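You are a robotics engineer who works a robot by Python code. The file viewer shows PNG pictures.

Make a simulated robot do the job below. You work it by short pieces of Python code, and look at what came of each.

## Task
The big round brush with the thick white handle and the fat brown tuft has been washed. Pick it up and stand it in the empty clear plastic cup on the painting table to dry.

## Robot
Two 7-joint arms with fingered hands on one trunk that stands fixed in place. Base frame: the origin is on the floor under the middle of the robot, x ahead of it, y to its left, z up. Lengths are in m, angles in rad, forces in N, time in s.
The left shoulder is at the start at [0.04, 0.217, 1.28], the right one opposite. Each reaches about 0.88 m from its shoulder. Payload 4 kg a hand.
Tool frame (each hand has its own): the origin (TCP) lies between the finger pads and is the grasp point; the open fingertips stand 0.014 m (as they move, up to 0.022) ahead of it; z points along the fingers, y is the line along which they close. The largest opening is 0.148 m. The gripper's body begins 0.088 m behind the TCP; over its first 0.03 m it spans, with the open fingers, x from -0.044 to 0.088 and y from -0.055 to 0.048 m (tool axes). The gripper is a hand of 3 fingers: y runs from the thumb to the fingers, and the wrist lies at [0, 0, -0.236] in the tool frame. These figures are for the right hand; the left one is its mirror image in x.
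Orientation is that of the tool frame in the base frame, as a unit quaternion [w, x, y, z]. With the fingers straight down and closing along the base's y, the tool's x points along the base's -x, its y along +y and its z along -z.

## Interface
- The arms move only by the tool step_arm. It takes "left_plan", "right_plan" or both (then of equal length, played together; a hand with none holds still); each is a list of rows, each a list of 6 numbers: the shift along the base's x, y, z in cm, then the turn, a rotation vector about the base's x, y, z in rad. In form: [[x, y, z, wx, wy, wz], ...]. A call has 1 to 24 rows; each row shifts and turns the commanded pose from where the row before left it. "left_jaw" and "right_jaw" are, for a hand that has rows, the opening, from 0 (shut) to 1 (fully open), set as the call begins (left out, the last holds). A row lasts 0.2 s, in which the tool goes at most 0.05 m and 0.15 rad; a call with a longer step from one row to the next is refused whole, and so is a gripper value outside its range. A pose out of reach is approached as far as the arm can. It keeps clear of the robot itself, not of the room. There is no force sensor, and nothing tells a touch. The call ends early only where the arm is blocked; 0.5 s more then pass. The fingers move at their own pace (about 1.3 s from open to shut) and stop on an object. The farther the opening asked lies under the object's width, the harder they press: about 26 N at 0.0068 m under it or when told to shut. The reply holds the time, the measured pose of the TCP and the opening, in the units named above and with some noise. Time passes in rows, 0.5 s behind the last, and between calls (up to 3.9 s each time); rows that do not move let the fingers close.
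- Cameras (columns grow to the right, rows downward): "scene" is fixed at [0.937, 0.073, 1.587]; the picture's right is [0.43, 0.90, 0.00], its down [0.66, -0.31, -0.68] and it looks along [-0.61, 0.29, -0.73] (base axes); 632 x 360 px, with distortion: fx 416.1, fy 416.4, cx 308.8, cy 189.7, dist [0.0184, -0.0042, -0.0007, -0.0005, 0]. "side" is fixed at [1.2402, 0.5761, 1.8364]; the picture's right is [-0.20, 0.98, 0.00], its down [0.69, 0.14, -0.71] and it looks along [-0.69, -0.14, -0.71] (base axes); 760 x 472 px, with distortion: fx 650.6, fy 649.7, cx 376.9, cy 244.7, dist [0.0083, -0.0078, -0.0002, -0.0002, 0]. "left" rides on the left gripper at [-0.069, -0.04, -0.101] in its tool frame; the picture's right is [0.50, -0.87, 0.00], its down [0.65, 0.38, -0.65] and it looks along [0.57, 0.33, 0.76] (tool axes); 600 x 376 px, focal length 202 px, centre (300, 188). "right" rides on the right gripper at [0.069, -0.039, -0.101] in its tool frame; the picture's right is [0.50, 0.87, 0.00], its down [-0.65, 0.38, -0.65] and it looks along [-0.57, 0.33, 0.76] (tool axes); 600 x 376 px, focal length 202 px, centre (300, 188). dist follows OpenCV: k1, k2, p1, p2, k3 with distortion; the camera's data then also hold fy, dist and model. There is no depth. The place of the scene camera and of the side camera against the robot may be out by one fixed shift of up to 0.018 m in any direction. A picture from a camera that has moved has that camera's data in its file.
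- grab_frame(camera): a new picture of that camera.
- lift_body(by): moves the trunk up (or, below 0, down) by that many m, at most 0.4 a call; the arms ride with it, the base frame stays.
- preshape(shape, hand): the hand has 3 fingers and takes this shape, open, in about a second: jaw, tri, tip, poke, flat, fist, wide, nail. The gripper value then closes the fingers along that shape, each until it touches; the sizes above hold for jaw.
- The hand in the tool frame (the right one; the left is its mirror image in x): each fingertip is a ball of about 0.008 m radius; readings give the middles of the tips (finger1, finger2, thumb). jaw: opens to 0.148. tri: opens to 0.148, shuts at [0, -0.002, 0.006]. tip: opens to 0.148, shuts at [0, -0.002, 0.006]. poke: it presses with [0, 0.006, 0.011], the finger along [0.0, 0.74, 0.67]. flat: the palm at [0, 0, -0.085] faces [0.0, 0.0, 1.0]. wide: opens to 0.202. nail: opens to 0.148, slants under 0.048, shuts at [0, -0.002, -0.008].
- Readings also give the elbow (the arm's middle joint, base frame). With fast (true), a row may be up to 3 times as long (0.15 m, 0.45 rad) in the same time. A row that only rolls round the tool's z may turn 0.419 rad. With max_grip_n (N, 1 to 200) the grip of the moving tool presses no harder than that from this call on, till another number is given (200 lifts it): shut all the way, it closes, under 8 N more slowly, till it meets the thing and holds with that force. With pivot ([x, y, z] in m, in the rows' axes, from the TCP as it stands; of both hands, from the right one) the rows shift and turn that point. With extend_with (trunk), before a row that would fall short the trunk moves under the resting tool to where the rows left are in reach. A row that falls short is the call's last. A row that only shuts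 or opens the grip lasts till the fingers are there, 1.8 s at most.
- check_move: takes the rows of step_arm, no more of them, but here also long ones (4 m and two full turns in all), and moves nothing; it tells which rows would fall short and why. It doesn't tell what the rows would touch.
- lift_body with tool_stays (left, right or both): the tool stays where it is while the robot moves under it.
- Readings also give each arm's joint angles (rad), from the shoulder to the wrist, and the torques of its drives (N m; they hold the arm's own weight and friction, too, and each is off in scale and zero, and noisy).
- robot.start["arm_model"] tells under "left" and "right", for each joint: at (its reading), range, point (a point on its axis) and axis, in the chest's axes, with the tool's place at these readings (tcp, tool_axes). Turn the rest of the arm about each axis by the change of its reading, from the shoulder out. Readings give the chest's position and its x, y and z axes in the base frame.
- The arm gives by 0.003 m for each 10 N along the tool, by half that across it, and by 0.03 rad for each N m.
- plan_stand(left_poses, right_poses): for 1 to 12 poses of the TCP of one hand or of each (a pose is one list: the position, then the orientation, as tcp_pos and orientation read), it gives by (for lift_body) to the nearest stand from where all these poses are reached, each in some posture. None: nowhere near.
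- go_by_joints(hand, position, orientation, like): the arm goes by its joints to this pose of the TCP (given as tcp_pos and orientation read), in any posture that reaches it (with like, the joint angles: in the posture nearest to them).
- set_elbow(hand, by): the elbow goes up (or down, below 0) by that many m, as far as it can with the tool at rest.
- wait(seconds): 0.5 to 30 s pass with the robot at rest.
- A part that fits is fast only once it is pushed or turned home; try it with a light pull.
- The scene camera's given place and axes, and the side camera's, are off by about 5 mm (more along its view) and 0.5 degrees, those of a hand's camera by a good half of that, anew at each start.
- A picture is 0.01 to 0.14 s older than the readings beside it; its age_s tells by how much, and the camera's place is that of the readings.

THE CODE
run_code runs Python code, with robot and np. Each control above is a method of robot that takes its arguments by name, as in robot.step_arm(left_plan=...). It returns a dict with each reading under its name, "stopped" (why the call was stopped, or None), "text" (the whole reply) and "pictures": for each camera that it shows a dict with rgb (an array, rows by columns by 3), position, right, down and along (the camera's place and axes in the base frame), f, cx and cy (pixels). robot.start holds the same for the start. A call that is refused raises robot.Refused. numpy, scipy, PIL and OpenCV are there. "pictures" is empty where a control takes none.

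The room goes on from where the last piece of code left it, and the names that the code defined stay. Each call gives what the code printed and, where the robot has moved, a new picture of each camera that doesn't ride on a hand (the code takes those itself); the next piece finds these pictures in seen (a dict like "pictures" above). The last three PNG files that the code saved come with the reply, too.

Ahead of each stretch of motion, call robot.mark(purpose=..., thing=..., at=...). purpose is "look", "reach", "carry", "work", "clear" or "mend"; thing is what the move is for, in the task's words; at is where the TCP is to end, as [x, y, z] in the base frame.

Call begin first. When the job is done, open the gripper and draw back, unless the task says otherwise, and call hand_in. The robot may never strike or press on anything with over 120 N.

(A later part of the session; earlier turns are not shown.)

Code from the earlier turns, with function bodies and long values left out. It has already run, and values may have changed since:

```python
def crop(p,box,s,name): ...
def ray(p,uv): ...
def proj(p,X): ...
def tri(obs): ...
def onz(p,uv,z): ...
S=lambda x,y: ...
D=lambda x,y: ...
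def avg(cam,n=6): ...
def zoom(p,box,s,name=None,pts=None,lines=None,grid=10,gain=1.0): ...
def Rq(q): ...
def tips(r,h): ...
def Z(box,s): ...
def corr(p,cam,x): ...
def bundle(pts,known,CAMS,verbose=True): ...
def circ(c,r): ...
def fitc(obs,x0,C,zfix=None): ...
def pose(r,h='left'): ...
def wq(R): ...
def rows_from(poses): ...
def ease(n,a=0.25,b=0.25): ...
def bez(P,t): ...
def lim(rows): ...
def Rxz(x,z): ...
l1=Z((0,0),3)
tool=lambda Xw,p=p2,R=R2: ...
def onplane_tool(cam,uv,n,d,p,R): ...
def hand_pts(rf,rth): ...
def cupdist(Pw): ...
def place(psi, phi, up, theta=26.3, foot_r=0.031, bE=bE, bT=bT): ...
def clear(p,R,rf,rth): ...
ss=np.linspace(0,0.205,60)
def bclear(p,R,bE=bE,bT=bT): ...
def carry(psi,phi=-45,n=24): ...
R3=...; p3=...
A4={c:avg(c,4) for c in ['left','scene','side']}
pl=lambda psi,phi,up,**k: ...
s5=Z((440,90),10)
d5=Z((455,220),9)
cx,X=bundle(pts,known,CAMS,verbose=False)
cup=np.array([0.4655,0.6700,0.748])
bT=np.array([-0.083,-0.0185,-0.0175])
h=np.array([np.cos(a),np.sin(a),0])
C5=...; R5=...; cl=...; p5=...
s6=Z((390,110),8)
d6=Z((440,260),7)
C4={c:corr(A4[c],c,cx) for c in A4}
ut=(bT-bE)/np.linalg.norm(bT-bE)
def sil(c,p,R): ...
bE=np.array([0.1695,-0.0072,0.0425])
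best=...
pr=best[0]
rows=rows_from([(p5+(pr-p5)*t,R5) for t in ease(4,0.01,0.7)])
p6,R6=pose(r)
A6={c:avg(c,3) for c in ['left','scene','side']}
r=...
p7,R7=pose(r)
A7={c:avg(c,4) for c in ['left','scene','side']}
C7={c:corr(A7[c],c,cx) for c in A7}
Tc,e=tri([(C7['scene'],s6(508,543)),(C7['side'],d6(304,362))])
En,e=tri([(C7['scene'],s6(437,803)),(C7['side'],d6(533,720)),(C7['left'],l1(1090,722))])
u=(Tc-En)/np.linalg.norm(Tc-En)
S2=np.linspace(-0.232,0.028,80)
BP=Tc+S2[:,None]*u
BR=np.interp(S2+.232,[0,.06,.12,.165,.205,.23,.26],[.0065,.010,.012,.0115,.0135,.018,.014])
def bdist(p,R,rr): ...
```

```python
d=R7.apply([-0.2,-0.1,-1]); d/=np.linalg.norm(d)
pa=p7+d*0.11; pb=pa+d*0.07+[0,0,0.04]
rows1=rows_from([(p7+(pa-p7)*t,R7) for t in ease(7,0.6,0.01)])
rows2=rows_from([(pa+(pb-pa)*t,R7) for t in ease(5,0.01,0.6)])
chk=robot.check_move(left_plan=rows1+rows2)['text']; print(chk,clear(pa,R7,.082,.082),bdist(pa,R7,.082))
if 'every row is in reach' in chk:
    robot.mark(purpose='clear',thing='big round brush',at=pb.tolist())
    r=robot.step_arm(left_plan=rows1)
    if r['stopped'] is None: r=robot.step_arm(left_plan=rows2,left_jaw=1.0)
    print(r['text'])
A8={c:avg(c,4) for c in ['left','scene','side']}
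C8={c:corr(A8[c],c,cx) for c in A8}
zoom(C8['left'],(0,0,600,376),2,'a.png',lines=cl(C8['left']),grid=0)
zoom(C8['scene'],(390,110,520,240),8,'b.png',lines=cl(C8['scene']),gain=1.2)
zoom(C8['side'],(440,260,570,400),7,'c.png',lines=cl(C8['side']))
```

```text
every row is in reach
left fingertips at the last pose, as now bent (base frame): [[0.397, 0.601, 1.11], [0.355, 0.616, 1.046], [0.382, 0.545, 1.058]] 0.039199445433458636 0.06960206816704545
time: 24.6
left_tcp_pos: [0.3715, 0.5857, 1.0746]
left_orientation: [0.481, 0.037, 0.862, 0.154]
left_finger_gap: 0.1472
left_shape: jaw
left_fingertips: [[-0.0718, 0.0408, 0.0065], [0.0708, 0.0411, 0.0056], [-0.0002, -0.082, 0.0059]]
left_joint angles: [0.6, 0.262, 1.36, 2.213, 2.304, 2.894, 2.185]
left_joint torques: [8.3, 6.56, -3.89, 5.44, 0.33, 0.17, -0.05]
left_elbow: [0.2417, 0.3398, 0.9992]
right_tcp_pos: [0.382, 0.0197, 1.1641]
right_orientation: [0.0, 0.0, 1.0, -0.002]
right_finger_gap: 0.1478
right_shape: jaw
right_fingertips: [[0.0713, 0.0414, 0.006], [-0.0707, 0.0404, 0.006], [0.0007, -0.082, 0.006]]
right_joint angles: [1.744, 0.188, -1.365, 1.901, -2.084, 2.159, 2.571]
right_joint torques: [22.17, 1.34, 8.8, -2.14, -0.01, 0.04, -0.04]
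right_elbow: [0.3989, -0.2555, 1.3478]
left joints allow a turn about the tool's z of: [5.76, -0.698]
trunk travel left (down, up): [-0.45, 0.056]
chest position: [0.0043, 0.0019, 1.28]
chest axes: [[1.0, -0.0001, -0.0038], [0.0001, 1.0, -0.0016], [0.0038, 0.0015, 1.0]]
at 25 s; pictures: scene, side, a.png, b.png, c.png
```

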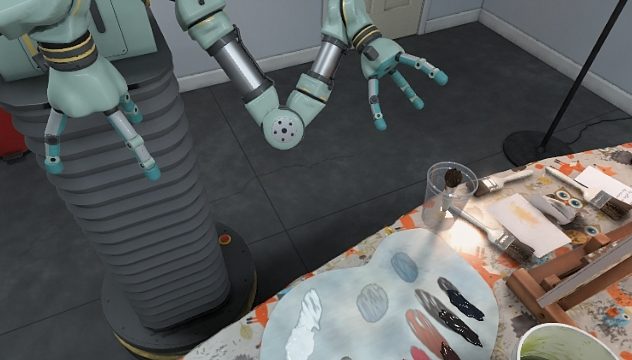

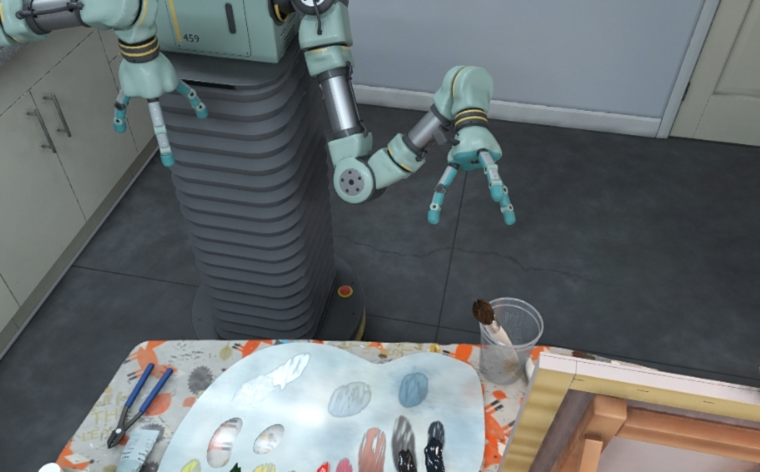

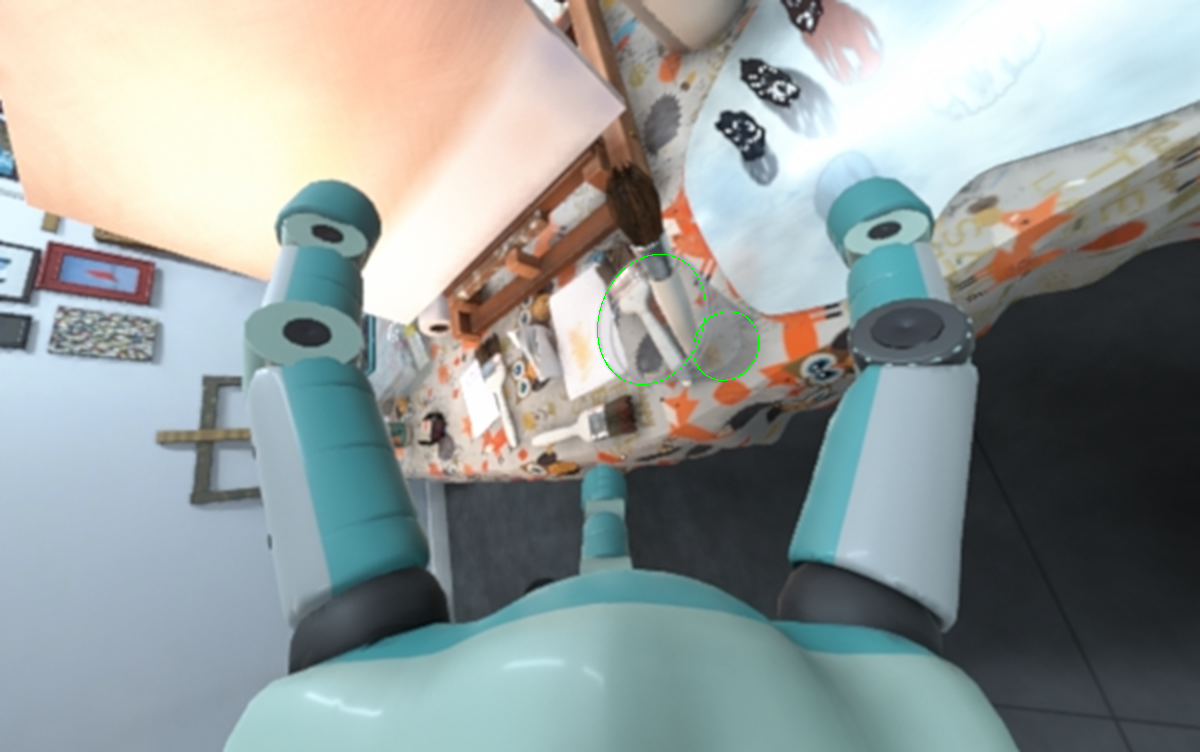

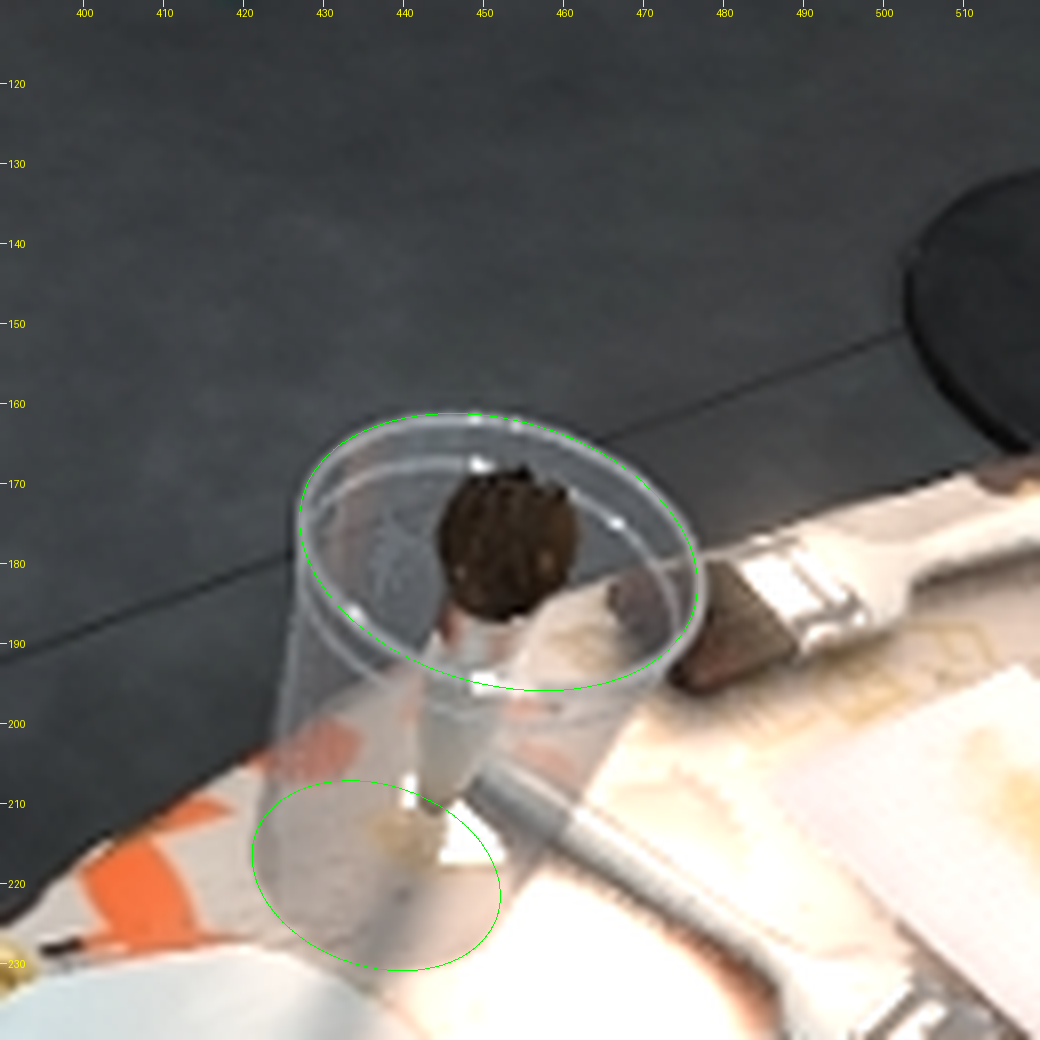

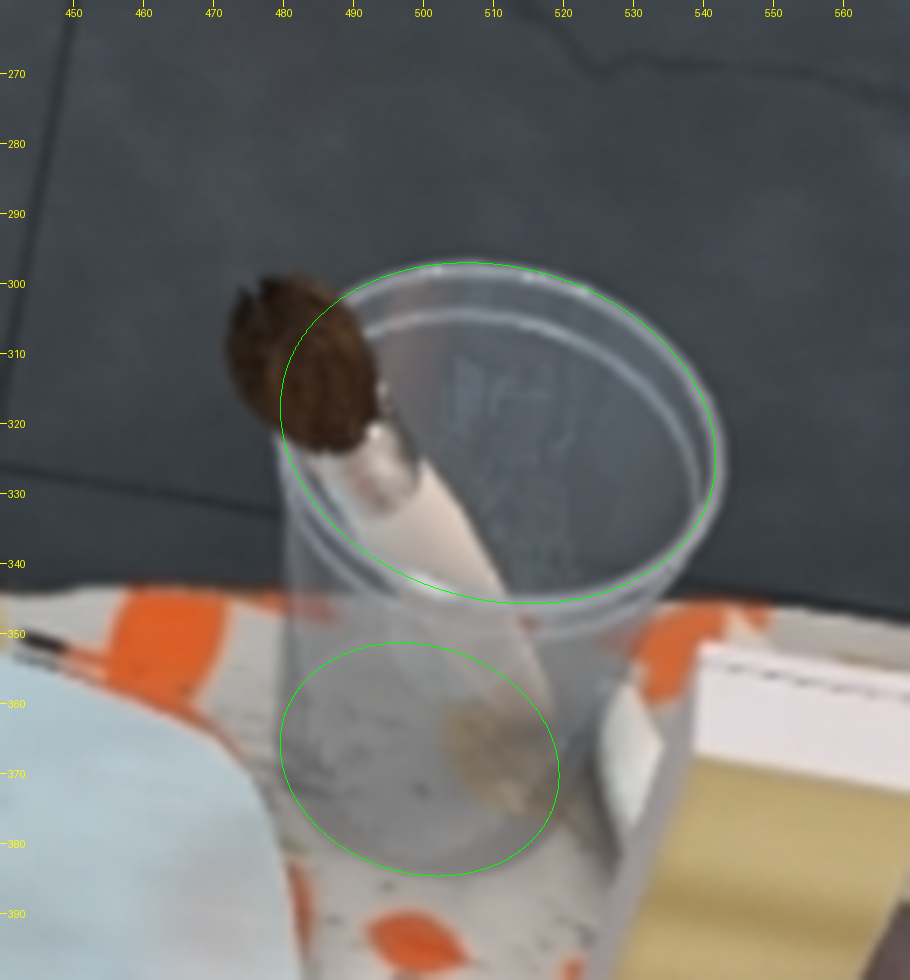

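Request:
hand_in()

```text
Handed in.
```

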